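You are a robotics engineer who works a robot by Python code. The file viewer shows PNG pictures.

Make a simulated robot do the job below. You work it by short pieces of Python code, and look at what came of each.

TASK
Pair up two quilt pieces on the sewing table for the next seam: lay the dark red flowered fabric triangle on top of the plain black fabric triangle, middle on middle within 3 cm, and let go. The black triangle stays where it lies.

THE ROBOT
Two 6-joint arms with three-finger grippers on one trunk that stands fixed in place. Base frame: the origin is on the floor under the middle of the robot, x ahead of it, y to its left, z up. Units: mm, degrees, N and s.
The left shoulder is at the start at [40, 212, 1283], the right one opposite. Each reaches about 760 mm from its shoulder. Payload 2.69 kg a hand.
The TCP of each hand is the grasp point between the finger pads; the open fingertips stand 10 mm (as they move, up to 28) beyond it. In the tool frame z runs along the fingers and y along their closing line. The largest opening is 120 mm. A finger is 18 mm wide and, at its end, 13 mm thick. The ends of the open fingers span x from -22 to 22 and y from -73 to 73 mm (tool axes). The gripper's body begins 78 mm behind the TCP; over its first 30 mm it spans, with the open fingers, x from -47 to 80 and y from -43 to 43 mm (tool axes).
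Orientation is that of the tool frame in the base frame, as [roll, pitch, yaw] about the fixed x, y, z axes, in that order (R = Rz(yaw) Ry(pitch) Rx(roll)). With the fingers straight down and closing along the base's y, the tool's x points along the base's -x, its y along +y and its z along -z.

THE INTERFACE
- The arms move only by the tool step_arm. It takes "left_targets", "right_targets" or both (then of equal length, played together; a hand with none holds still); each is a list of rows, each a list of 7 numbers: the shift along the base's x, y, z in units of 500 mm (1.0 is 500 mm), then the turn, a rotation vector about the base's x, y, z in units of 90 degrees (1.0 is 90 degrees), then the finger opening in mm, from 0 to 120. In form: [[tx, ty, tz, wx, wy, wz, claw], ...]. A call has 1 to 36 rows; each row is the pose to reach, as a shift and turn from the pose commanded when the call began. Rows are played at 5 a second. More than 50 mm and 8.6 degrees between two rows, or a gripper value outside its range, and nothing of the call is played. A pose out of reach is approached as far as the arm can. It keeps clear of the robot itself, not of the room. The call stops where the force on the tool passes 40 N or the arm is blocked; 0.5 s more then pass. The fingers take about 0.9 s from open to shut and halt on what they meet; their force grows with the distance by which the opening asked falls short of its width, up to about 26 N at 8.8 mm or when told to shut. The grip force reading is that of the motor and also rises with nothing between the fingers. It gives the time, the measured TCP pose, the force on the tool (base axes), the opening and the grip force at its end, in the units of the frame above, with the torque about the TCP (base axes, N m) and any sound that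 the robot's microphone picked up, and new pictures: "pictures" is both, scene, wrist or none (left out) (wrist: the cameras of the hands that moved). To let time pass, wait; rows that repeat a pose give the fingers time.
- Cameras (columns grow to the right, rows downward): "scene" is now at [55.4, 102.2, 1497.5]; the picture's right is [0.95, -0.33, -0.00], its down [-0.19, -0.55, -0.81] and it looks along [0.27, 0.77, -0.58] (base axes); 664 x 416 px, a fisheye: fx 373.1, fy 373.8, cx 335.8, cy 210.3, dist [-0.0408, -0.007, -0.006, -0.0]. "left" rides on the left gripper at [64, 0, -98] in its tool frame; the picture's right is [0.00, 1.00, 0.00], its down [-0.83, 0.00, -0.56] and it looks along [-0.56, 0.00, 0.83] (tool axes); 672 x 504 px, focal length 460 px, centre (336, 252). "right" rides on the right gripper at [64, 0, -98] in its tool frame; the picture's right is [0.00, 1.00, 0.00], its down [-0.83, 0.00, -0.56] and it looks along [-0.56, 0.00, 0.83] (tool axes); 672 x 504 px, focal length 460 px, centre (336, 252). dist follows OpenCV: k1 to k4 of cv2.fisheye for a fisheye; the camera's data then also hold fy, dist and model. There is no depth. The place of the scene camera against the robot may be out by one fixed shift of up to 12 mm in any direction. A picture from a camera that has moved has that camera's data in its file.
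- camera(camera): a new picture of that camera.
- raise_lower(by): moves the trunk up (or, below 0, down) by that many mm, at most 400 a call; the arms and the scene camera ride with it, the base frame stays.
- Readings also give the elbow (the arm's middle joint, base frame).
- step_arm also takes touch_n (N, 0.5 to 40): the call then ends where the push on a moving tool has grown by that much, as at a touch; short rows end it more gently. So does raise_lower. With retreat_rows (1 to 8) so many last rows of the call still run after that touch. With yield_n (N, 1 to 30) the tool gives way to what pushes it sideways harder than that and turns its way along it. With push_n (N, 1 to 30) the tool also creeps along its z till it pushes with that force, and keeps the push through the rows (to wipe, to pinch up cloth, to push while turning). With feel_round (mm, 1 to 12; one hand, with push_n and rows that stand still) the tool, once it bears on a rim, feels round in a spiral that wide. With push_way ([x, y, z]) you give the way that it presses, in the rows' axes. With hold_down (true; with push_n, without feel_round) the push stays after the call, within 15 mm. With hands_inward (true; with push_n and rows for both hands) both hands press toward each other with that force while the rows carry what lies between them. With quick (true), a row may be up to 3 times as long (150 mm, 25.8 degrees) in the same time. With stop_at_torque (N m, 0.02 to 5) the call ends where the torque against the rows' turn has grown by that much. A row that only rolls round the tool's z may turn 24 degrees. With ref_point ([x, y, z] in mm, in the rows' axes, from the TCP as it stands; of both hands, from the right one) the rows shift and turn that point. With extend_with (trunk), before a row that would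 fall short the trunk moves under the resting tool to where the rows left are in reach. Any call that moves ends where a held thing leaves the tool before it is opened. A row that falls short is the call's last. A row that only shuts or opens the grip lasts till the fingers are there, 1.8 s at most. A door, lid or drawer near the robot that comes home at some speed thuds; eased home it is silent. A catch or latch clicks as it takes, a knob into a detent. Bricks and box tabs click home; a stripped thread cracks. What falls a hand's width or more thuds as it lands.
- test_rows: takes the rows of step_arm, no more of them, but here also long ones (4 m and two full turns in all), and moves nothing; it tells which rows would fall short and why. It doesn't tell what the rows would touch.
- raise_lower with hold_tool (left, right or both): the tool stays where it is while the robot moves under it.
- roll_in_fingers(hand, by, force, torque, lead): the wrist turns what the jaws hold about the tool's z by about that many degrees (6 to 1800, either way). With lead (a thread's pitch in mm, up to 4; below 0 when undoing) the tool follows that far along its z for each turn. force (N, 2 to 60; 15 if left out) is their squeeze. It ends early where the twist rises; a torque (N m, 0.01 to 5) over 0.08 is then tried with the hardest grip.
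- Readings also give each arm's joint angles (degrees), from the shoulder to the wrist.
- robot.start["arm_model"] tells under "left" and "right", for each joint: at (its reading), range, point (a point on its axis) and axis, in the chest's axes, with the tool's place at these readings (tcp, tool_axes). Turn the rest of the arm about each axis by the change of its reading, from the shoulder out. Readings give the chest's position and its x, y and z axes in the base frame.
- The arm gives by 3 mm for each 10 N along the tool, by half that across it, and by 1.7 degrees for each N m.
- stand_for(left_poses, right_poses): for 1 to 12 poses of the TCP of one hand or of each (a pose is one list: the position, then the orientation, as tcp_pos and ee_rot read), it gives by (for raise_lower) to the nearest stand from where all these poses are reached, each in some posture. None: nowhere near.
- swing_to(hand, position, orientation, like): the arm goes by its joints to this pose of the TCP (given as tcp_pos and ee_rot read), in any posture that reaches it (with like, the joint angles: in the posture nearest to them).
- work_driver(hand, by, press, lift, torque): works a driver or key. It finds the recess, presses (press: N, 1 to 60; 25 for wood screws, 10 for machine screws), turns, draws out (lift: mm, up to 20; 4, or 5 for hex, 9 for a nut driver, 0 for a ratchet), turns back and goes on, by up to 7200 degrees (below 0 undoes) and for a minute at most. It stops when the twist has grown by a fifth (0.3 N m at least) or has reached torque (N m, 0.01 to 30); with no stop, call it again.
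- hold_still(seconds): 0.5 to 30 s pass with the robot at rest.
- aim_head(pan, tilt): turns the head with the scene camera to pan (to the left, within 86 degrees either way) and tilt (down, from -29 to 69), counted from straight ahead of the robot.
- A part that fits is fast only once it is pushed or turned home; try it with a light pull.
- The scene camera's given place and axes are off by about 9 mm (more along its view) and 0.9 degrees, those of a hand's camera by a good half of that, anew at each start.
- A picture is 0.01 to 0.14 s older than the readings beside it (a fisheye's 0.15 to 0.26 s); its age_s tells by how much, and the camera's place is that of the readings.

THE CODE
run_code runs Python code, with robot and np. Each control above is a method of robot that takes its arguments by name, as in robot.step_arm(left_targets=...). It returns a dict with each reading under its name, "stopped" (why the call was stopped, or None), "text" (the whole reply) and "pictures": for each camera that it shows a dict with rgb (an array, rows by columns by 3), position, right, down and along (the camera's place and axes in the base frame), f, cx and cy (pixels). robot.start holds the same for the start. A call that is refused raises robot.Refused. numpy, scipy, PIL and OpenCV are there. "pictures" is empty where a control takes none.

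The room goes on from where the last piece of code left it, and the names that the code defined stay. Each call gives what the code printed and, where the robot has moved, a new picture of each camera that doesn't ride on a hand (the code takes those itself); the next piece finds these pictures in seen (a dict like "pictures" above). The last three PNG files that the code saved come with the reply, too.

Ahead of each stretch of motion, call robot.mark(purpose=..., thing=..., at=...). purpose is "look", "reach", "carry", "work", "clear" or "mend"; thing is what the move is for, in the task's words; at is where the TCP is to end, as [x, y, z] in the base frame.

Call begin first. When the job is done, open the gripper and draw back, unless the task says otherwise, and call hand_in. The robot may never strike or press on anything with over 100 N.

Request:
begin()

```text
The code runs in /workdir/runs/start0.
clock: 0.0
left_tcp_pos: [283.2, 358.7, 985.7]
left_ee_rot: [-180.0, 0.0, 180.0]
left_wrist_force: [-0.4, -0.6, 0.2]
left_wrist_torque: [-0.02, 0.0, -0.02]
left_width: 120.1
left_grip_force: 0.1
left_joint angles: [4.6, 56.9, 0.0, 126.1, 64.8, -112.6, 32.3]
left_elbow: [80.0, 456.3, 1126.6]
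right_tcp_pos: [454.8, -213.2, 909.3]
right_ee_rot: [180.0, 0.0, -180.0]
right_wrist_force: [-0.1, -0.1, 1.3]
right_wrist_torque: [-0.01, -0.02, -0.03]
right_width: 119.8
right_grip_force: 0.1
right_joint angles: [33.7, 0.0, 0.0, 81.4, 0.0, -115.1, 0.0]
right_elbow: [225.6, -215.3, 1055.2]
trunk travel left (down, up): [-410.0, 87.0]
chest position: [0.2, 0.3, 1283.3]
chest axes: [[1.0, 0.0, -0.0002], [0.0, 1.0, -0.0002], [0.0002, 0.0002, 1.0]]
head pan, tilt: [71.0, 35.6]
at 0 s; pictures: scene
```

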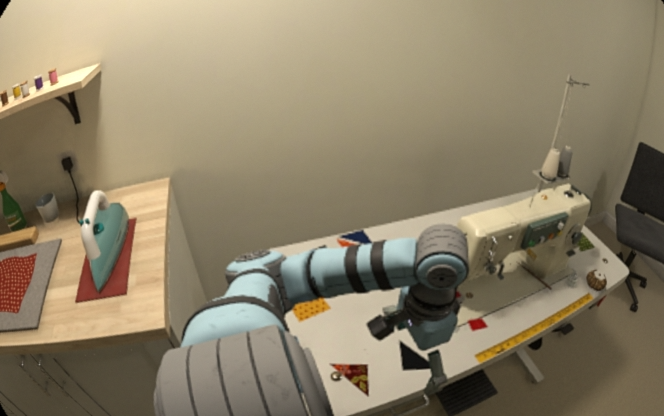

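```python
from PIL import Image
print({k:v for k,v in robot.start.items() if k not in('pictures','text')})
def sv(p,name,scale=1):
    im=Image.fromarray(p['rgb'])
    if scale!=1: im=im.resize((int(im.width*scale),int(im.height*scale)),Image.LANCZOS)
    im.save(name)
P={}
for c in ['scene','left','right']:
    r=robot.camera(camera=c)
    p=r['pictures'][c];P[c]=p
    print(c,{k:v for k,v in p.items() if k!='rgb'})
    sv(p,c+'.png',2)
```

```text
{'stopped': None, 'clock': 0.0, 'left_tcp_pos': [283.2, 358.7, 985.7], 'left_ee_rot': [-180.0, 0.0, 180.0], 'left_wrist_force': [-0.4, -0.6, 0.2], 'left_wrist_torque': [-0.02, 0.0, -0.02], 'left_width': 120.1, 'left_grip_force': 0.1, 'left_joint angles': [4.6, 56.9, 0.0, 126.1, 64.8, -112.6, 32.3], 'left_elbow': [80.0, 456.3, 1126.6], 'right_tcp_pos': [454.8, -213.2, 909.3], 'right_ee_rot': [180.0, 0.0, -180.0], 'right_wrist_force': [-0.1, -0.1, 1.3], 'right_wrist_torque': [-0.01, -0.02, -0.03], 'right_width': 119.8, 'right_grip_force': 0.1, 'right_joint angles': [33.7, 0.0, 0.0, 81.4, 0.0, -115.1, 0.0], 'right_elbow': [225.6, -215.3, 1055.2], 'trunk travel left (down, up)': [-410.0, 87.0], 'chest position': [0.2, 0.3, 1283.3], 'chest axes': [[1.0, 0.0, -0.0002], [0.0, 1.0, -0.0002], [0.0002, 0.0002, 1.0]], 'head pan, tilt': [71.0, 35.6], 'arm_model': {'left': {'at': [4.56, 56.94, 0.0, 126.09, 64.83, -112.61, 32.33], 'range': [[-66.0, 170.0], [-23.0, 147.0], [0.0, 0.0], [2.0, 144.0], [-164.0, 164.0], [-115.0, 115.0], [-172.0, 172.0]], 'point': [[39.8, 147.2, 0.1], [39.8, 211.9, 0.1], [43.6, 285.6, -47.7], [80.2, 457.6, -157.0], [157.0, 438.6, -138.5], [283.7, 358.4, -76.0], [283.7, 358.4, -131.0]], 'axis': [[0.0, -1.0, -0.0002], [0.9968, 0.0, 0.0796], [0.0, 0.0, 0.0], [0.0667, -0.5454, -0.8355], [-0.7799, 0.4938, -0.3846], [-0.5349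, -0.8449, -0.0002], [-0.0003, -0.0001, 1.0]], 'slides': [False, False, False, False, False, False, False], 'tcp': [283.8, 358.4, -296.4], 'tool_axes': [[-1.0, 0.0, -0.0003], [0.0, 1.0, 0.0001], [0.0003, 0.0001, -1.0]]}, 'right': {'at': [33.7, 0.0, 0.0, 81.39, 0.0, -115.09, 0.0], 'range': [[-66.0, 170.0], [-23.0, 147.0], [0.0, 0.0], [2.0, 144.0], [-164.0, 164.0], [-115.0, 115.0], [-172.0, 172.0]], 'point': [[39.8, -147.6, 0.1], [39.8, -212.3, 0.1], [88.6, -212.2, -73.1], [225.5, -212.2, -228.4], [306.5, -212.2, -221.1], [453.6, -212.2, -152.2], [453.6, -212.2, -207.2]], 'axis': [[0.0, -1.0, -0.0002], [-0.8319, 0.0001, -0.555], [0.0, 0.0, 0.0], [0.0, -1.0, -0.0001], [0.9056, -0.0001, 0.4242], [0.0, -1.0, -0.0001], [0.0001, 0.0001, -1.0]], 'slides': [False, False, False, False, False, False, False], 'tcp': [453.6, -212.2, -372.6], 'tool_axes': [[-1.0, 0.0, -0.0001], [0.0, 1.0, 0.0001], [0.0001, 0.0001, -1.0]]}}}
scene {'position': array([  55.4,  102.2, 1497.5]), 'right': array([ 9.454e-01, -3.260e-01, -1.000e-04]), 'down': array([-0.1899, -0.5503, -0.8131]), 'along': array([ 0.265 ,  0.7687, -0.5822]), 'f': 373.1, 'cx': 335.8, 'cy': 210.3, 'fy': 373.8, 'dist': array([-0.0408, -0.007 , -0.006 , -0.    ]), 'model': 'fisheye', 'age_s': 0.189}
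left {'position': array([ 219.4,  356.7, 1084.6]), 'right': array([ 0.0029,  1.    , -0.0012]), 'down': array([ 0.8313, -0.0017,  0.5559]), 'along': array([ 0.5559, -0.0026, -0.8313]), 'f': 459.8, 'cx': 336.0, 'cy': 252.0, 'age_s': 0.032}
right {'position': array([ 389.7, -212.8, 1008.8]), 'right': array([-4.6e-03,  1.0e+00, -8.0e-04]), 'down': array([0.8316, 0.0042, 0.5552]), 'along': array([ 0.5552,  0.0019, -0.8317]), 'f': 459.8, 'cx': 336.0, 'cy': 252.0, 'age_s': 0.024}
at 0 s; pictures: scene.png, left.png, right.png
```

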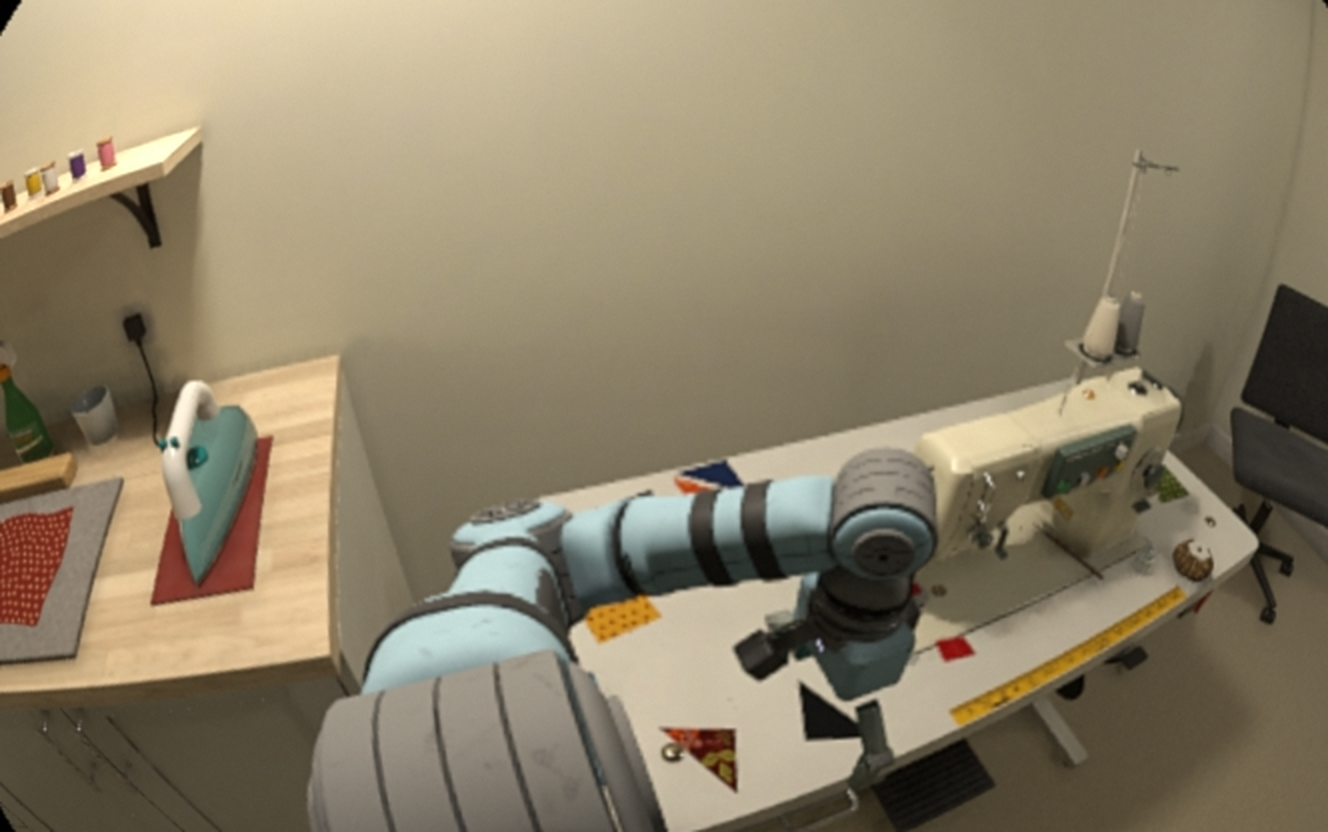

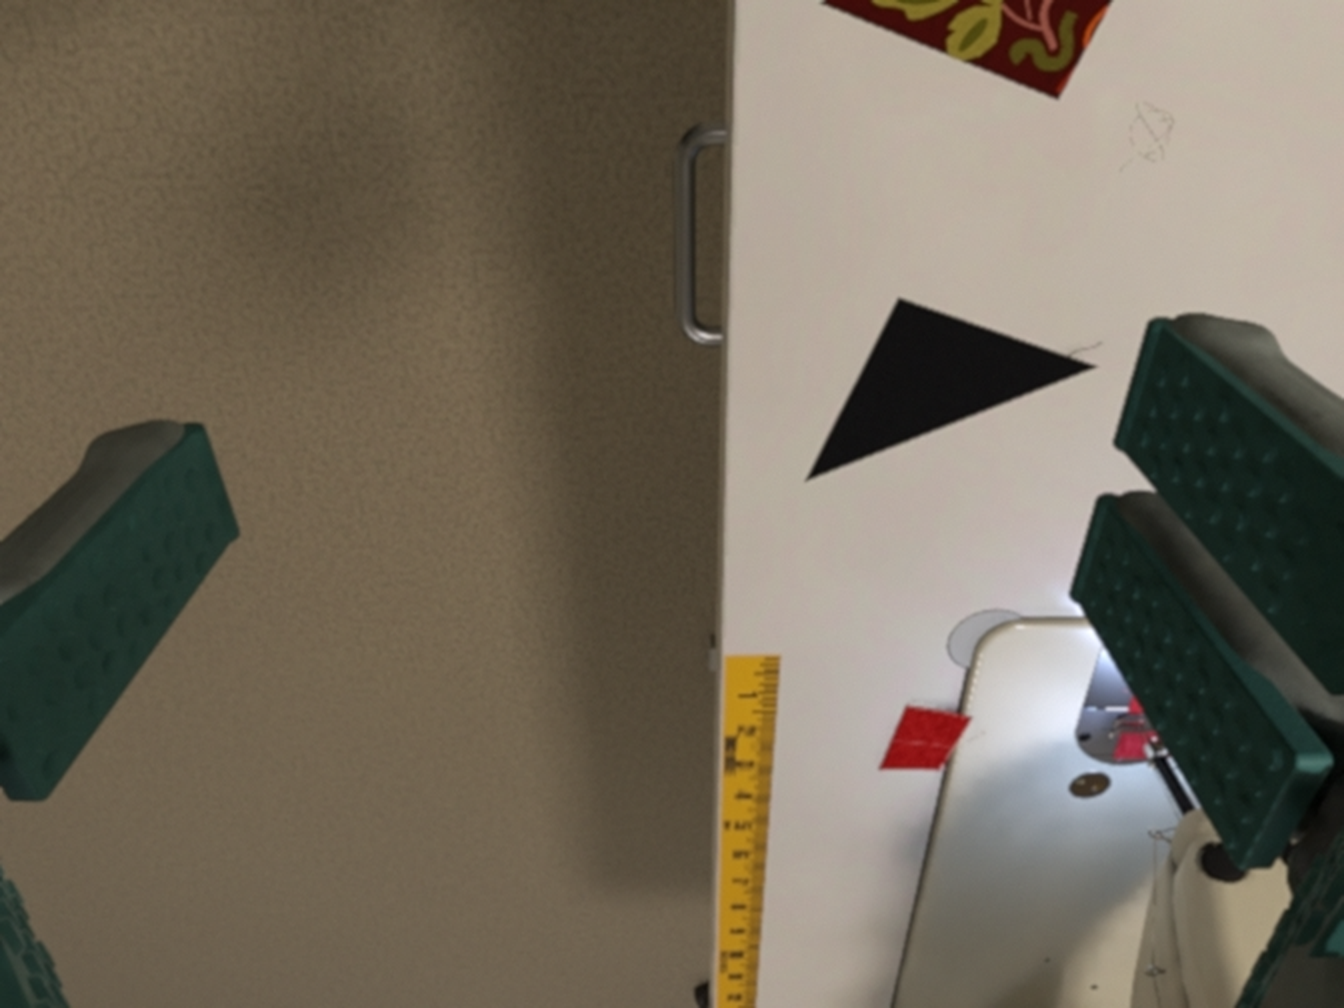

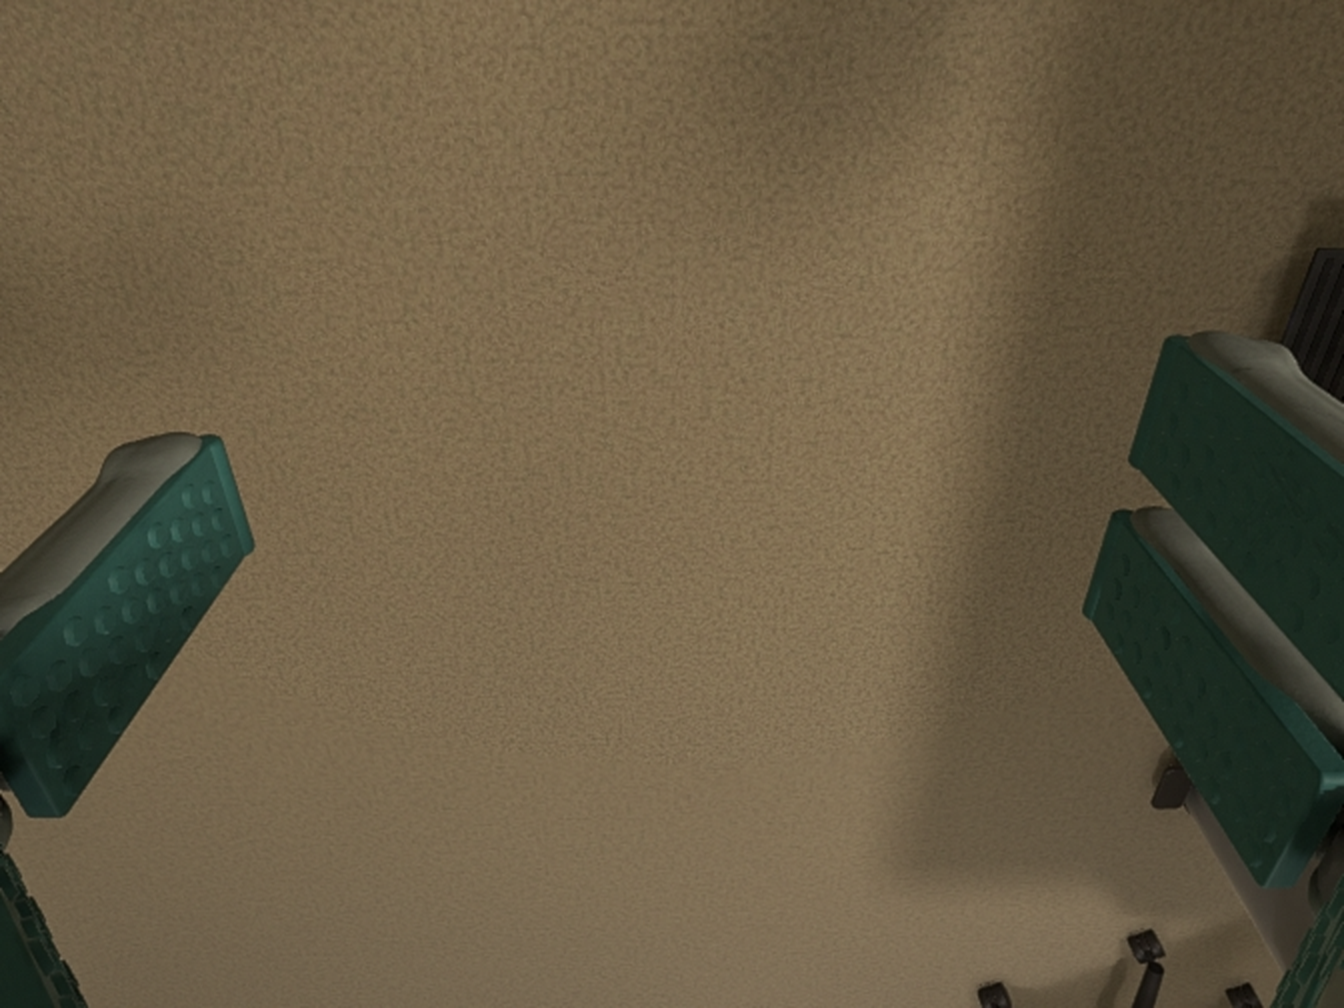

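```python
import cv2
def ray(p,u,v):
    if p.get('model')=='fisheye':
        K=np.array([[p['f'],0,p['cx']],[0,p['fy'],p['cy']],[0,0,1.]])
        x,y=cv2.fisheye.undistortPoints(np.array([[[u,v]]],float),K,np.array(p['dist'],float))[0,0]
    else:
        x,y=(u-p['cx'])/p['f'],(v-p['cy'])/p['f']
    d=np.array(p['right'])*x+np.array(p['down'])*y+np.array(p['along'])
    return np.array(p['position'],float),d/np.linalg.norm(d)
def onz(p,u,v,z):
    o,d=ray(p,u,v);return o+d*(z-o[2])/d[2]
def tri(*rs):
    A=np.zeros((3,3));b=np.zeros(3)
    for o,d in rs:
        M=np.eye(3)-np.outer(d,d);A+=M;b+=M@o
    X=np.linalg.solve(A,b)
    return X,[np.linalg.norm(np.cross(X-o,d)) for o,d in rs]
def crop(p,box,s,name):
    im=Image.fromarray(p['rgb']).crop(box);im=im.resize((im.width*s,im.height*s),Image.BICUBIC);im.save(name)
crop(P['scene'],(310,320,460,416),8,'c1.png')
crop(P['scene'],(260,200,520,416),5,'c2.png')
for n,s,l in [('blk right-angle',(803,739),(899,297)),('blk far',(799,680),(1098,367)),('red right-angle',(737,728),(1058,98)),('red near',(738,792),(821,3))]:
    print(n,tri(ray(P['scene'],s[0]/2-.25,s[1]/2-.25),ray(P['left'],l[0]/2-.25,l[1]/2-.25)))
```

```text
blk right-angle (array([315.47452117, 423.7275693 , 818.17091994]), [np.float64(6.226036772008859), np.float64(6.226036772008811)])
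blk far (array([304.74090827, 447.76075014, 900.81090991]), [np.float64(1.7737719326483035), np.float64(1.7737719326483274)])
red right-angle (array([271.20341322, 485.92439062, 761.99991393]), [np.float64(6.518843072989244), np.float64(6.518843072989357)])
red near (array([240.95654697, 404.68639793, 770.92903414]), [np.float64(7.900915994379802), np.float64(7.90091599437974)])
at 0 s; pictures: c1.png, c2.png
```

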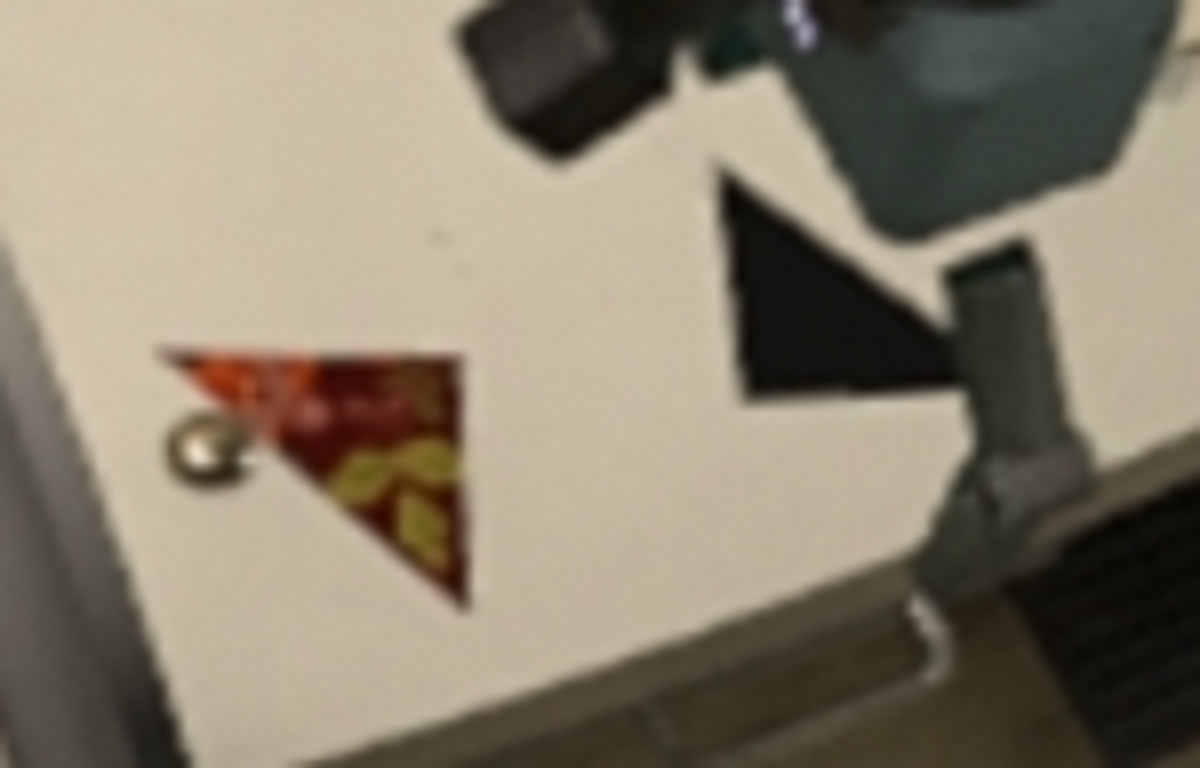

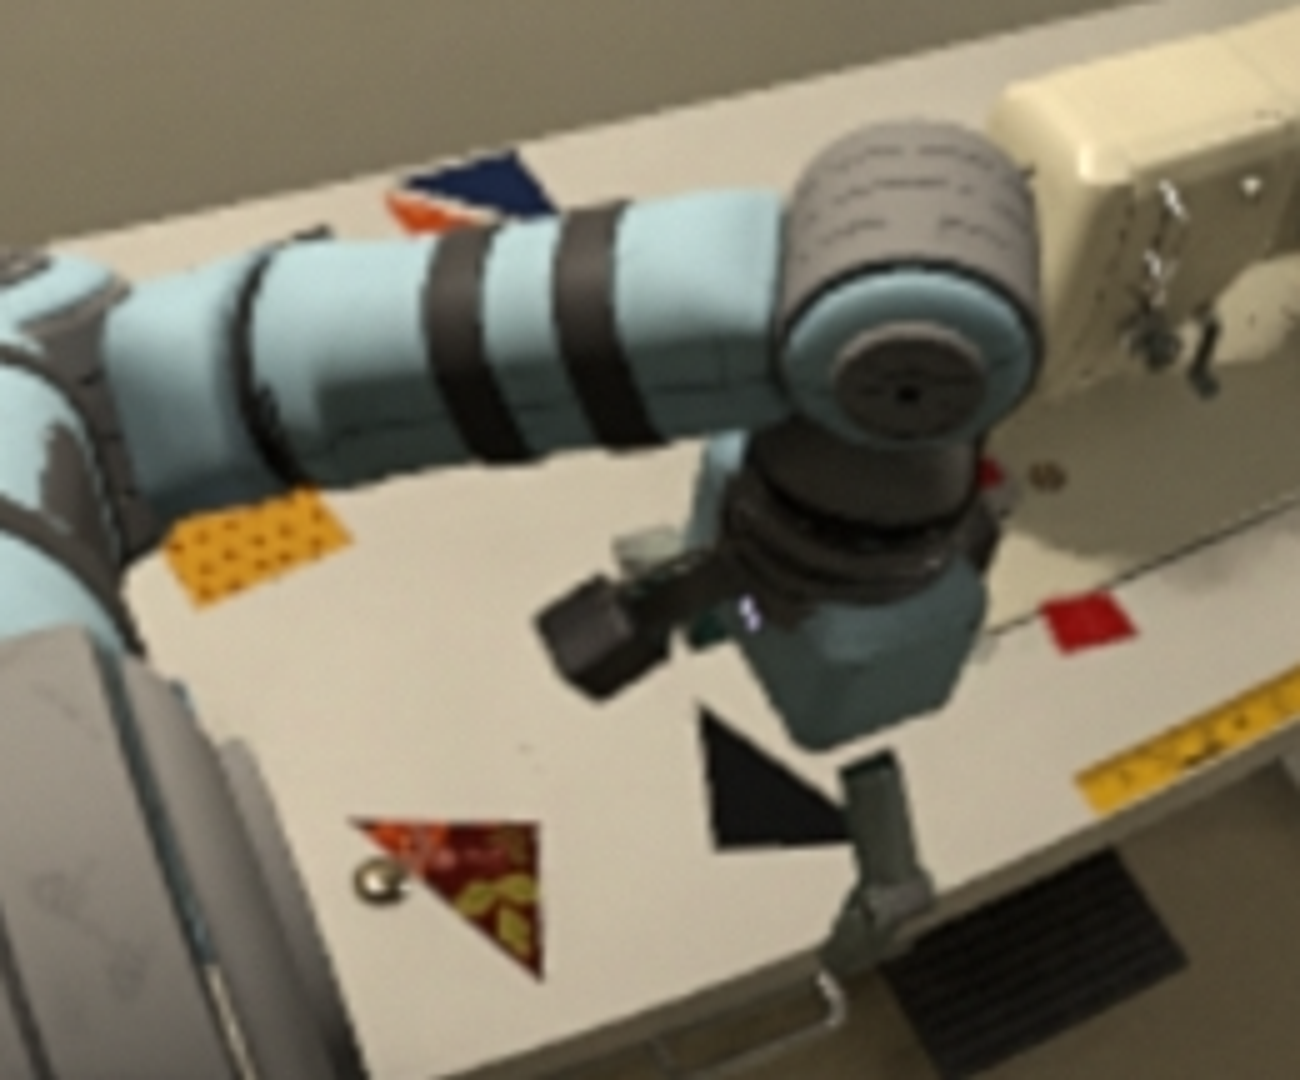

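```python
S=lambda x,y:(310+x/8-.5,320+y/8-.5)
L=lambda x,y:(x/2-.25,y/2-.25)
for z in (740,760,780):
    print(z)
    for n,s,l in [('blk RA',S(745,403),L(899,297)),('blk far',S(718,160),L(1098,367)),('blk near',None,L(805,482)),('red RA',S(465,354),L(1058,98)),('red near',S(468,612),L(821,3)),('red far',S(152,348),None),('ring',S(207,452),None),
       ('ruler',(260+1075/5-.5,200+778/5-.5),L(781,655)),('ruler2',(260+1100/5-.5,200+815/5-.5),L(726,657)),('redsq',(260+1062/5-.5,200+655/5-.5),L(908,706))]:
        print('  ',n, None if s is None else onz(P['scene'],*s,z).round(1), None if l is None else onz(P['left'],*l,z).round(1))
```

```text
740
   blk RA [340.2 456.3 740. ] [352.3 444.6 740. ]
   blk far [370.3 539.7 740. ] [382.5 530.1 740. ]
   blk near None [438.  414.4 740. ]
   red RA [271.3 502.4 740. ] [280.1 490.2 740. ]
   red near [239.8 421.5 740. ] [250.7 405.2 740. ]
   red far [186.7 535.  740. ] None
   ring [190.  495.9 740. ] None
   ruler [522.7 419.2 740. ] [541.6 410.3 740. ]
   ruler2 [522.6 394.4 740. ] [542.9 382.5 740. ]
   redsq [558.1 488.  740. ] [578.1 479.6 740. ]
760
   blk RA [332.7 447.  760. ] [344.6 439.5 760. ]
   blk far [362.  528.1 760. ] [373. 520. 760.]
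   blk near None [425.3 411.1 760. ]
   red RA [265.6 491.8 760. ] [276.5 482.4 760. ]
   red near [235.  413.1 760. ] [248.9 402.4 760. ]
   red far [183.2 523.5 760. ] None
   ring [186.5 485.5 760. ] None
   ruler [510.3 410.8 760. ] [522.9 407.2 760. ]
   ruler2 [510.3 386.7 760. ] [524.1 381.  760. ]
   redsq [544.8 477.8 760. ] [557.3 472.5 760. ]
780
   blk RA [325.2 437.6 780. ] [336.9 434.4 780. ]
   blk far [353.7 516.6 780. ] [363.5 510.  780. ]
   blk near None [412.6 407.7 780. ]
   red RA [259.9 481.3 780. ] [273.  474.7 780. ]
   red near [230.1 404.6 780. ] [247.1 399.6 780. ]
   red far [179.7 512.1 780. ] None
   ring [182.9 475.1 780. ] None
   ruler [498.  402.5 780. ] [504.2 404.1 780. ]
   ruler2 [498. 379. 780.] [505.4 379.5 780. ]
   redsq [531.5 467.6 780. ] [536.4 465.3 780. ]
at 0 s; pictures: none, as the robot has not moved
```

```python
from scipy.spatial.transform import Rotation as Rot
from scipy.optimize import least_squares
M=robot.start['arm_model']['left']
def fk(q):
    T=np.eye(4);pts=[]
    for i in range(7):
        a=np.array(M['axis'][i]);p=np.array(M['point'][i])
        pts.append((T@np.r_[p,1])[:3])
        if np.linalg.norm(a)<.5: continue
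        R=Rot.from_rotvec(a/np.linalg.norm(a)*np.radians(q[i]-M['at'][i])).as_matrix()
        A=np.eye(4);A[:3,:3]=R;A[:3,3]=p-R@p;T=T@A
    ch=np.array([0,0,1283.3])
    return (T@np.r_[M['tcp'],1])[:3]+ch,T[:3,:3]@np.array(M['tool_axes']).T,np.array(pts)+ch
R0=np.diag([-1.,1,-1])
def ik(pos,th,q0):
    Rt=Rot.from_euler('z',th,degrees=True).as_matrix()@R0
    def f(q):
        p,R,_=fk(q);return np.r_[p-pos,300*Rot.from_matrix(R@Rt.T).as_rotvec(),q[2]]
    s=least_squares(f,q0);return s.x,np.abs(s.fun).max()
q=np.array(M['at'])
for pos,th in [([260,410,930],12),([237,464,880],25),([237,464,790],25),([237,464,860],25),([300,460,860],-65),([377,455,860],-155),([377,455,790],-155),([360,430,920],-155)]:
    q,e=ik(np.array(pos),th,q);print(pos,th,q.round(0),round(e,2),fk(q)[2][3].round())
p0=np.array(robot.start['left_tcp_pos'])
def row(pos,th,w): return list((np.array(pos)-p0)/500)+[0,0,th/90,w]
r=robot.test_rows(left_targets=[row([237,464,880],25,80),row([237,464,790],25,40),row([237,464,860],25,0),row([300,460,860],-65,0),row([377,455,860],-155,0),row([377,455,790],-155,0)])
print(r['text'])
# sewing machine
print(onz(P['left'],*L(1140,740),770), onz(P['left'],*L(1090,785),770),onz(P['scene'],260+1047/5-.5,200+476/5-.5,770))
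for z in (850,900,950,1000,1050): print(z,onz(P['scene'],260+1090/5-.5,200+160/5-.5,z).round(),onz(P['scene'],260+1000/5-.5,200+95/5-.5,z).round(),onz(P['left'],*L(1180,820),z).round())
```

```text
[260, 410, 930] 12 [-19.  75.   0. 118.  68. -80.  39.] 0.0 [  41.  495. 1202.]
[237, 464, 880] 25 [-52. 100.   0. 105.  80. -38.  51.] 0.0 [  97.  501. 1293.]
[237, 464, 790] 25 [-92. 129.   0.  89.  91.   2.  63.] 0.0 [ 225.  439. 1249.]
[237, 464, 860] 25 [-65. 110.   0. 102.  83. -23.  55.] 0.0 [ 144.  487. 1301.]
[300, 460, 860] -65 [-74. 128.   0.  91. 124. -15. -61.] 0.0 [ 221.  443. 1307.]
[377, 455, 860] -155 [ -82.  142.    0.   73.  168.  -24. -182.] 0.0 [ 271.  394. 1287.]
[377, 455, 790] -155 [-100.  147.    0.   55.  192.  -26. -198.] 0.0 [ 278.  370. 1212.]
[360, 430, 920] -155 [ -64.  136.    0.   91.  134.  -25. -153.] 0.0 [ 243.  415. 1350.]
every row is in reach
[570.82389576 587.25518279 770.        ] [604.54156855 570.88044552 770.        ] [597.75186822 578.80776043 770.        ]
850 [706. 722. 850.] [689. 795. 850.] [528. 557. 850.]
900 [656. 674. 900.] [640. 742. 900.] [462. 515. 900.]
950 [605. 627. 950.] [591. 688. 950.] [396. 472. 950.]
1000 [ 555.  579. 1000.] [ 542.  635. 1000.] [ 331.  429. 1000.]
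1050 [ 505.  531. 1050.] [ 493.  581. 1050.] [ 265.  386. 1050.]
at 0 s; pictures: scene
```

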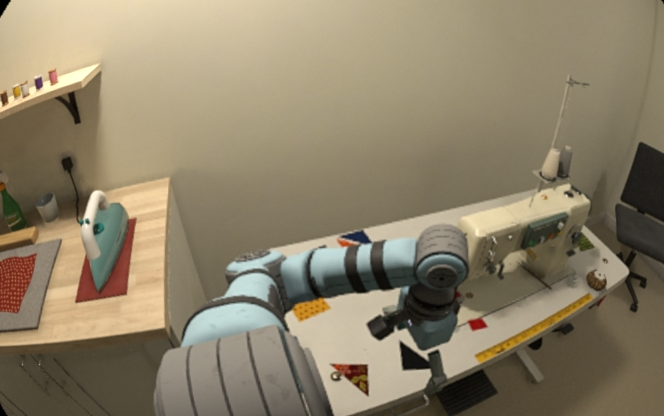

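```python
def ik2(pos,th,dz=0):
    Rt=Rot.from_euler('z',th,degrees=True).as_matrix()@R0
    def f(q):
        p,R,_=fk(q);return np.r_[p+[0,0,dz]-pos,300*Rot.from_matrix(R@Rt.T).as_rotvec(),q[2]]
    s=least_squares(f,[0,50,0,100,60,-80,30+th],bounds=([-66,-23,-1,2,-164,-130,-400],[170,89,1,144,164,115,400]));return s.x,np.abs(s.fun).max()
for dz in (0,80):
  print('trunk',dz)
  for pos,th in [([260,410,930],12),([250,420,880],20),([237,440,880],25),([237,464,880],25),([237,464,860],25),([237,464,840],25),([237,464,820],25),([237,464,790],25),([300,460,850],-65),([377,455,850],-155),([377,455,790],-155),([360,420,900],-155)]:
    q,e=ik2(np.array(pos),th,dz);print(pos,th,q.round(0),round(e,2),fk(q)[2][3].round())
```

```text
trunk 0
[260, 410, 930] 12 [-19.  75.  -0. 118.  68. -80.  39.] 0.0 [  41.  495. 1202.]
[250, 420, 880] 20 [-20.  64.  -0. 112.  59. -80.  40.] 0.0 [  22.  476. 1154.]
[237, 440, 880] 25 [-29.  74.  -0. 110.  65. -68.  46.] 0.0 [  26.  494. 1202.]
[237, 464, 880] 25 [-33.  80.   0. 105.  71. -61.  43.] 0.0 [  35.  501. 1226.]
[237, 464, 860] 25 [-26.  70.  -0. 102.  64. -68.  37.] 0.0 [  19.  487. 1179.]
[237, 464, 840] 25 [-23.  63.  -0.  99.  60. -72.  33.] 0.0 [  14.  473. 1149.]
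[237, 464, 820] 25 [-20.  57.  -0.  95.  56. -73.  30.] 0.0 [  12.  459. 1125.]
[237, 464, 790] 25 [-16.  51.   0.  89.  51. -73.  24.] 0.0 [  14.  439. 1097.]
[300, 460, 850] -65 [ -2.  50.   0.  90.  50. -88. -65.] 0.0 [  62.  438. 1096.]
[377, 455, 850] -155 [  20.   38.    0.   71.   35.  -94. -167.] 0.0 [ 145.  391. 1075.]
[377, 455, 790] -155 [  22.   33.   -0.   55.   30.  -82. -173.] 0.0 [ 159.  370. 1065.]
[360, 420, 900] -155 [  15.   41.    0.   91.   41. -106. -155.] 0.0 [ 124.  404. 1077.]
trunk 80
[260, 410, 930] 12 [-14.  52.  -0. 107.  50. -87.  25.] 0.0 [  24.  443. 1102.]
[250, 420, 880] 20 [-14.  46.  -0.  97.  45. -81.  25.] 0.0 [  17.  421. 1078.]
[237, 440, 880] 25 [-18.  50.  -0.  96.  49. -76.  30.] 0.0 [   9.  437. 1096.]
[237, 464, 880] 25 [-17.  53.  -0.  91.  53. -73.  26.] 0.0 [  13.  445. 1106.]
[237, 464, 860] 25 [-15.  49.   0.  86.  49. -72.  22.] 0.0 [  16.  432. 1089.]
[237, 464, 840] 25 [-13.  45.   0.  81.  47. -71.  19.] 0.0 [  21.  419. 1075.]
[237, 464, 820] 25 [-11.  42.  -0.  76.  45. -69.  15.] 0.0 [  27.  407. 1064.]
[237, 464, 790] 25 [ -6.  37.  -0.  66.  42. -65.   9.] 0.0 [  41.  390. 1049.]
[300, 460, 850] -65 [  3.  39.   0.  72.  40. -79. -76.] 0.0 [  78.  397. 1058.]
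[377, 455, 850] -155 [  24.   31.   -0.   48.   29.  -78. -176.] 0.0 [ 168.  363. 1065.]
[377, 455, 790] -155 [  37.   26.    0.   12.   25.  -54. -187.] 5.24 [ 221.  343. 1092.]
[360, 420, 900] -155 [  14.   34.    0.   77.   33.  -93. -162.] 0.0 [ 124.  375. 1053.]
at 0 s; pictures: none, as the robot has not moved
```

```python
cur={'p':p0.copy(),'th':0.,'w':120.}
def ease(t): return t*t*(3-2*t)
def show(r):
    print({k:r[k] for k in r if k.startswith('left') or k in('stopped','clock','chest position')})
def go(pos,th,w,n,**kw):
    pos=np.array(pos,float);rows=[]
    for i in range(1,n+1):
        s=ease(i/n)
        rows.append(list((pos-cur['p'])*s/500)+[0,0,(th-cur['th'])*s/90,cur['w']+(w-cur['w'])*i/n])
    r=robot.step_arm(left_targets=rows,**kw)
    cur.update(p=pos,th=th,w=w)
    show(r);return r
robot.mark(purpose='reach',thing='dark red flowered fabric triangle',at=[240,460,858])
r=go([240,460,858],33,80,8,pictures='none')
H=robot.camera(camera='left')['pictures']['left'];sv(H,'left.png',2)
print({k:v for k,v in H.items() if k!='rgb'})
```

```text
{'stopped': None, 'clock': 2.1, 'left_tcp_pos': [241.2, 460.3, 858.7], 'left_ee_rot': [-179.9, 0.1, -146.8], 'left_wrist_force': [-0.3, 0.6, 1.1], 'left_wrist_torque': [-0.01, 0.02, -0.03], 'left_width': 80.2, 'left_grip_force': 0.1, 'left_joint angles': [-24.3, 67.4, 0.0, 102.3, 62.9, -70.7, 45.2], 'left_elbow': [17.6, 481.3, 1167.3], "left joints allow a turn about the tool's z of": [210.0, -120.0], 'chest position': [0.3, 0.4, 1283.3]}
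{'position': array([186.6, 424.9, 956.8]), 'right': array([-0.5445,  0.8387, -0.0022]), 'down': array([0.6956, 0.4531, 0.5575]), 'along': array([ 0.4687,  0.3019, -0.8302]), 'f': 459.8, 'cx': 336.0, 'cy': 252.0, 'age_s': 0.025}
at 2 s; pictures: scene, left.png
```

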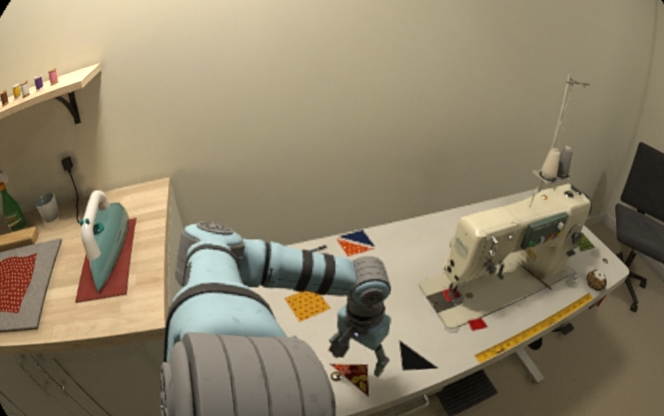

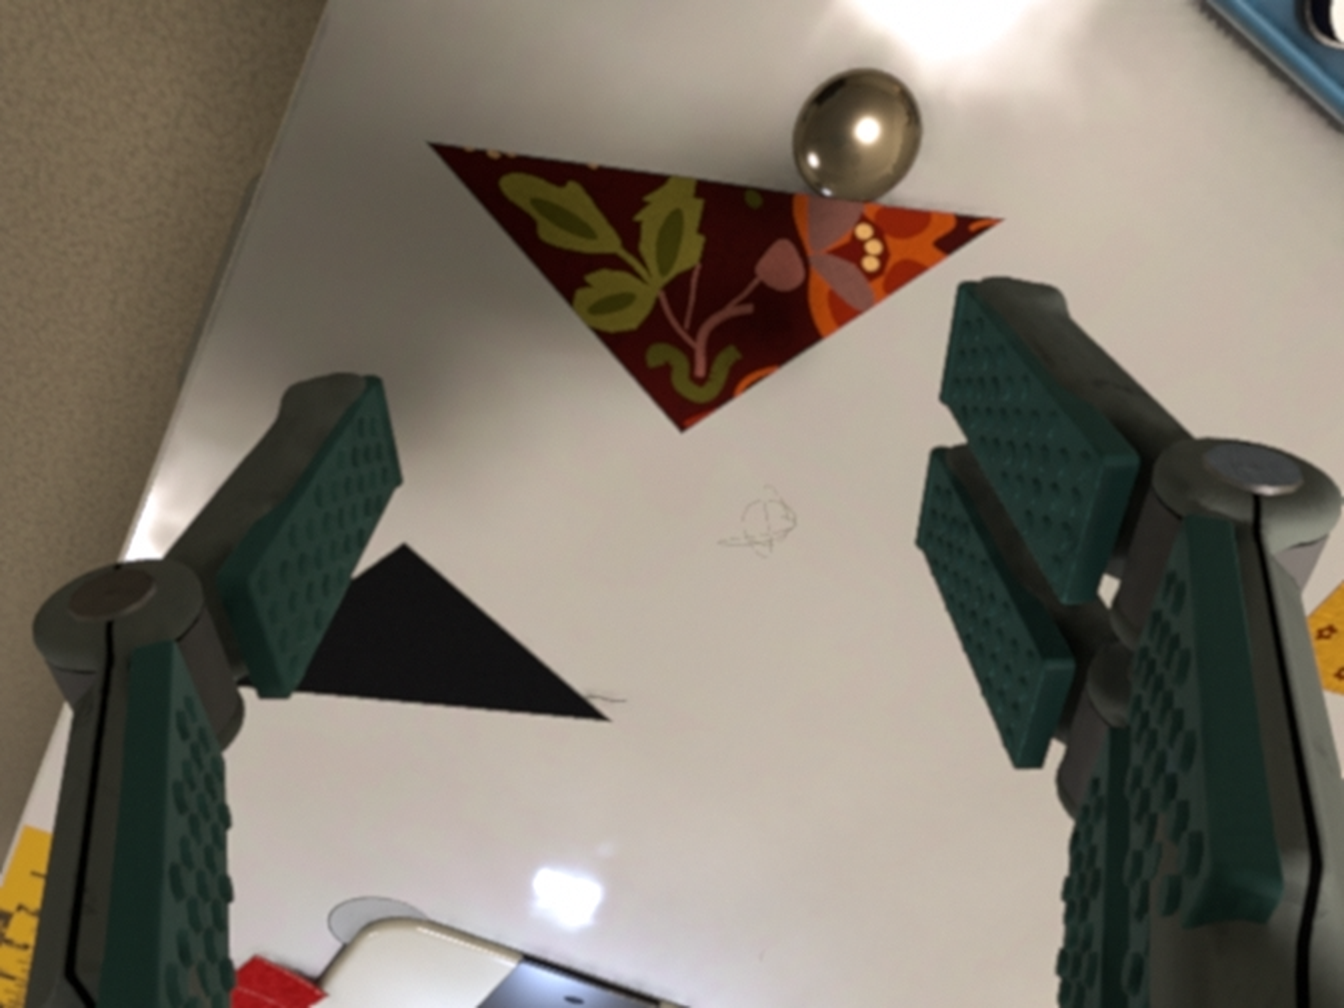

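```python
for n,a,b in [('blk RA',L(899,297),L(405,542)),('blk far',L(1098,367),L(613,721)),('red RA',L(1058,98),L(682,433)),('red near',L(821,3),L(427,142)),('redsq',L(908,706),L(257,955)),('thread',L(1101,343),L(626,700))]:
    print(n,tri(ray(P['left'],*a),ray(H,*b)))
for z in (755,760,765):
    red=np.array([onz(H,*L(*c),z) for c in [(682,433),(427,142),(1006,219)]])
    blk=np.array([onz(P['left'],*L(*c),z) for c in [(899,297),(1098,367),(805,482)]])
    print(z,red.round(1).tolist(),red.mean(0).round(1),[round(np.linalg.norm(red[i]-red[i-1]),1) for i in range(3)])
    print(z,blk.round(1).tolist(),blk.mean(0).round(1),[round(np.linalg.norm(blk[i]-blk[i-1]),1) for i in range(3)])
    print('dome',[onz(H,*L(*c),z).round(1) for c in [(793,145),(922,125),(865,68),(850,203)]])
    print('hyp angle',np.degrees(np.arctan2(*(red[2]-red[1])[[1,0]])),np.degrees(np.arctan2(*(blk[1]-blk[2])[[1,0]])))
crop(H,(370,10,520,130),8,'c1.png')
SC1=seen['scene']
crop(SC1,(270,220,470,416),6,'c2.png')
```

```text
blk RA (array([345.8510803 , 441.71296414, 759.19117353]), [np.float64(2.089651983923957), np.float64(2.0896519839239622)])
blk far (array([373.07713469, 521.98374889, 760.72017302]), [np.float64(2.080165216571883), np.float64(2.080165216572006)])
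red RA (array([276.79405306, 483.93092841, 762.21350776]), [np.float64(2.26060438751371), np.float64(2.2606043875133537)])
red near (array([250.58314702, 404.36824121, 755.12237934]), [np.float64(1.7659326417406829), np.float64(1.765932641740666)])
redsq (array([557.9767977 , 474.27619066, 760.26328154]), [np.float64(1.8235136342810685), np.float64(1.823513634280788)])
thread (array([362.97779205, 520.4545593 , 761.02223908]), [np.float64(2.0957609706165425), np.float64(2.095760970616687)])
755 [[281.1, 488.5, 755.0], [252.0, 405.6, 755.0], [197.7, 518.4, 755.0]] [243.6 470.8 755. ] [np.float64(88.6), np.float64(87.9), np.float64(125.2)]
755 [[346.5, 440.8, 755.0], [375.4, 522.5, 755.0], [428.4, 411.9, 755.0]] [383.4 458.4 755. ] [np.float64(86.9), np.float64(86.7), np.float64(122.7)]
dome [array([210.7, 470.1, 755. ]), array([193.1, 490. , 755. ]), array([191.1, 473.2, 755. ]), array([213.6, 487.7, 755. ])]
hyp angle 115.6673976791192 115.63310717697533
760 [[278.7, 486.9, 760.0], [250.3, 406.0, 760.0], [197.4, 516.1, 760.0]] [242.2 469.7 760. ] [np.float64(86.4), np.float64(85.7), np.float64(122.1)]
760 [[344.6, 439.5, 760.0], [373.0, 520.0, 760.0], [425.3, 411.1, 760.0]] [380.9 456.9 760. ] [np.float64(85.6), np.float64(85.4), np.float64(120.8)]
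dome [array([210.1, 468.9, 760. ]), array([192.9, 488.4, 760. ]), array([191., 472., 760.]), array([212.9, 486.1, 760. ])]
hyp angle 115.6673976791192 115.63310717697536
765 [[276.4, 485.4, 765.0], [248.7, 406.5, 765.0], [197.2, 513.8, 765.0]] [240.8 468.6 765. ] [np.float64(84.2), np.float64(83.6), np.float64(119.0)]
765 [[342.6, 438.2, 765.0], [370.6, 517.5, 765.0], [422.1, 410.2, 765.0]] [378.5 455.3 765. ] [np.float64(84.2), np.float64(84.1), np.float64(119.0)]
dome [array([209.5, 467.8, 765. ]), array([192.7, 486.8, 765. ]), array([190.9, 470.8, 765. ]), array([212.3, 484.6, 765. ])]
hyp angle 115.6673976791192 115.63310717697536
at 2 s; pictures: c1.png, c2.png
```

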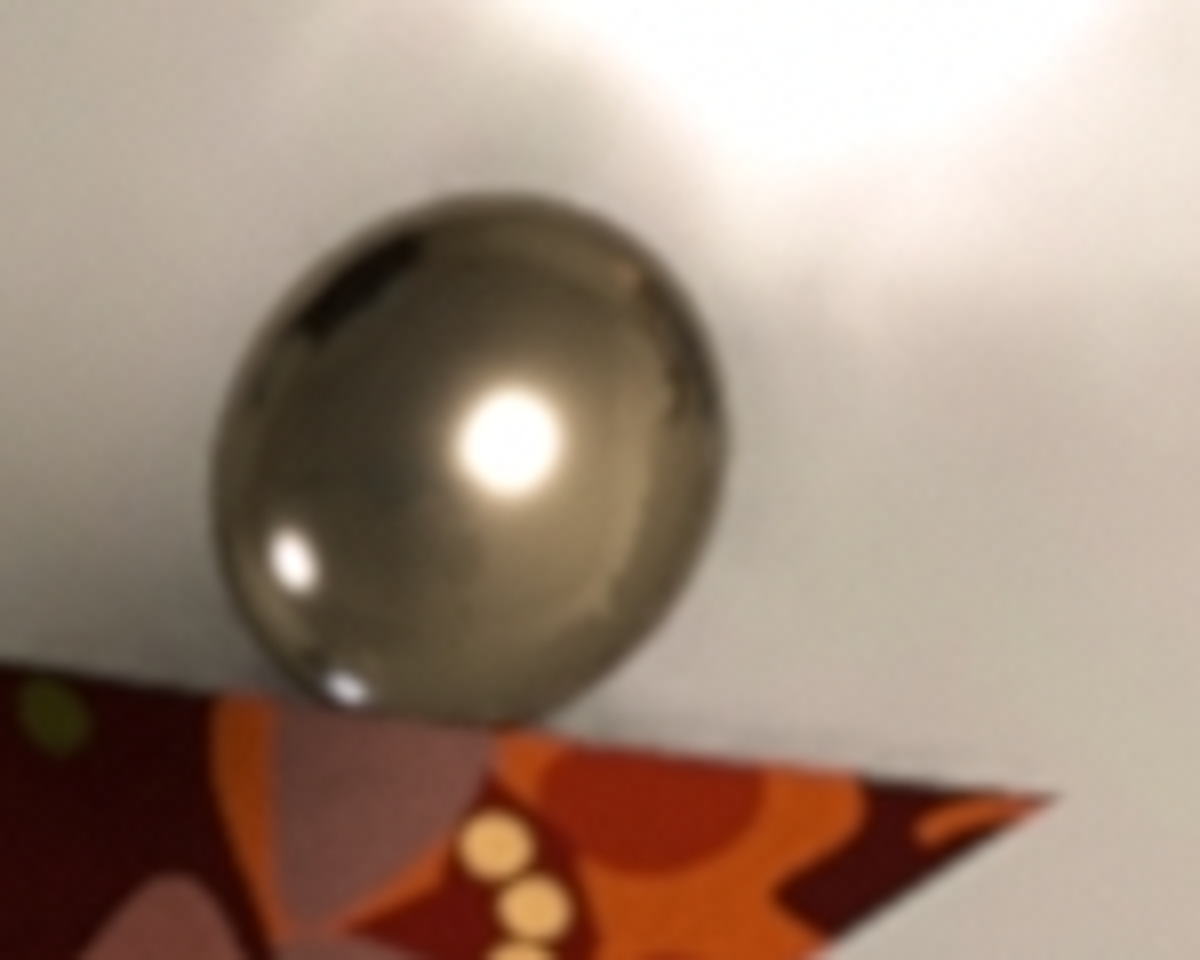

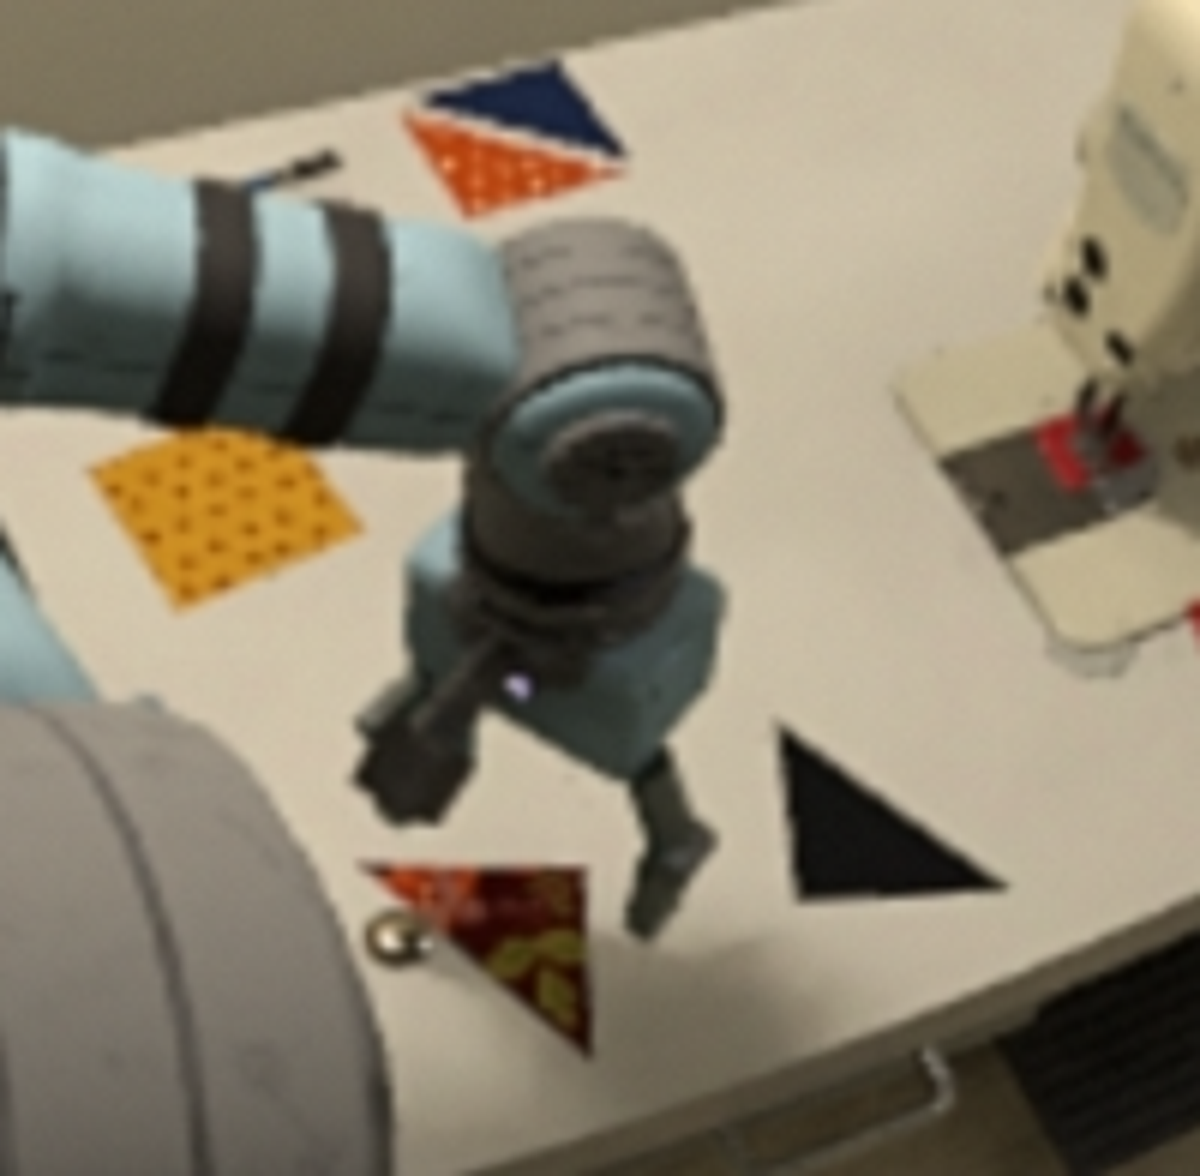

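```python
red=np.array([onz(H,*L(*c),760.5) for c in [(682,433),(427,142),(1006,219)]])
blk=np.array([onz(P['left'],*L(*c),760.5) for c in [(899,297),(1098,367),(805,482)]])
Hm=(red[1]+red[2])/2;u=(red[2]-red[1]);u/=np.linalg.norm(u);nn=np.array([u[1],-u[0],0])
G=Hm-2*u+24.5*nn;print(G)
robot.mark(purpose='reach',thing='dark red flowered fabric triangle',at=[G[0],G[1],788])
r=go([G[0],G[1],794],35,38,6,pictures='wrist')
H2=r['pictures']['left'];sv(H2,'left.png',2)
```

```text
[246.73986518 469.79158632 760.5       ]
{'stopped': None, 'clock': 3.7, 'left_tcp_pos': [245.8, 470.8, 793.5], 'left_ee_rot': [-179.9, -0.3, -144.7], 'left_wrist_force': [-0.2, 0.3, 0.3], 'left_wrist_torque': [0.04, 0.03, 0.0], 'left_width': 37.6, 'left_grip_force': 0.1, 'left_joint angles': [-13.4, 50.6, 0.0, 86.5, 51.6, -74.6, 32.3], 'left_elbow': [23.8, 440.4, 1095.4], "left joints allow a turn about the tool's z of": [200.0, -140.0], 'chest position': [0.2, 0.3, 1283.3]}
at 4 s; pictures: scene, left.png
```

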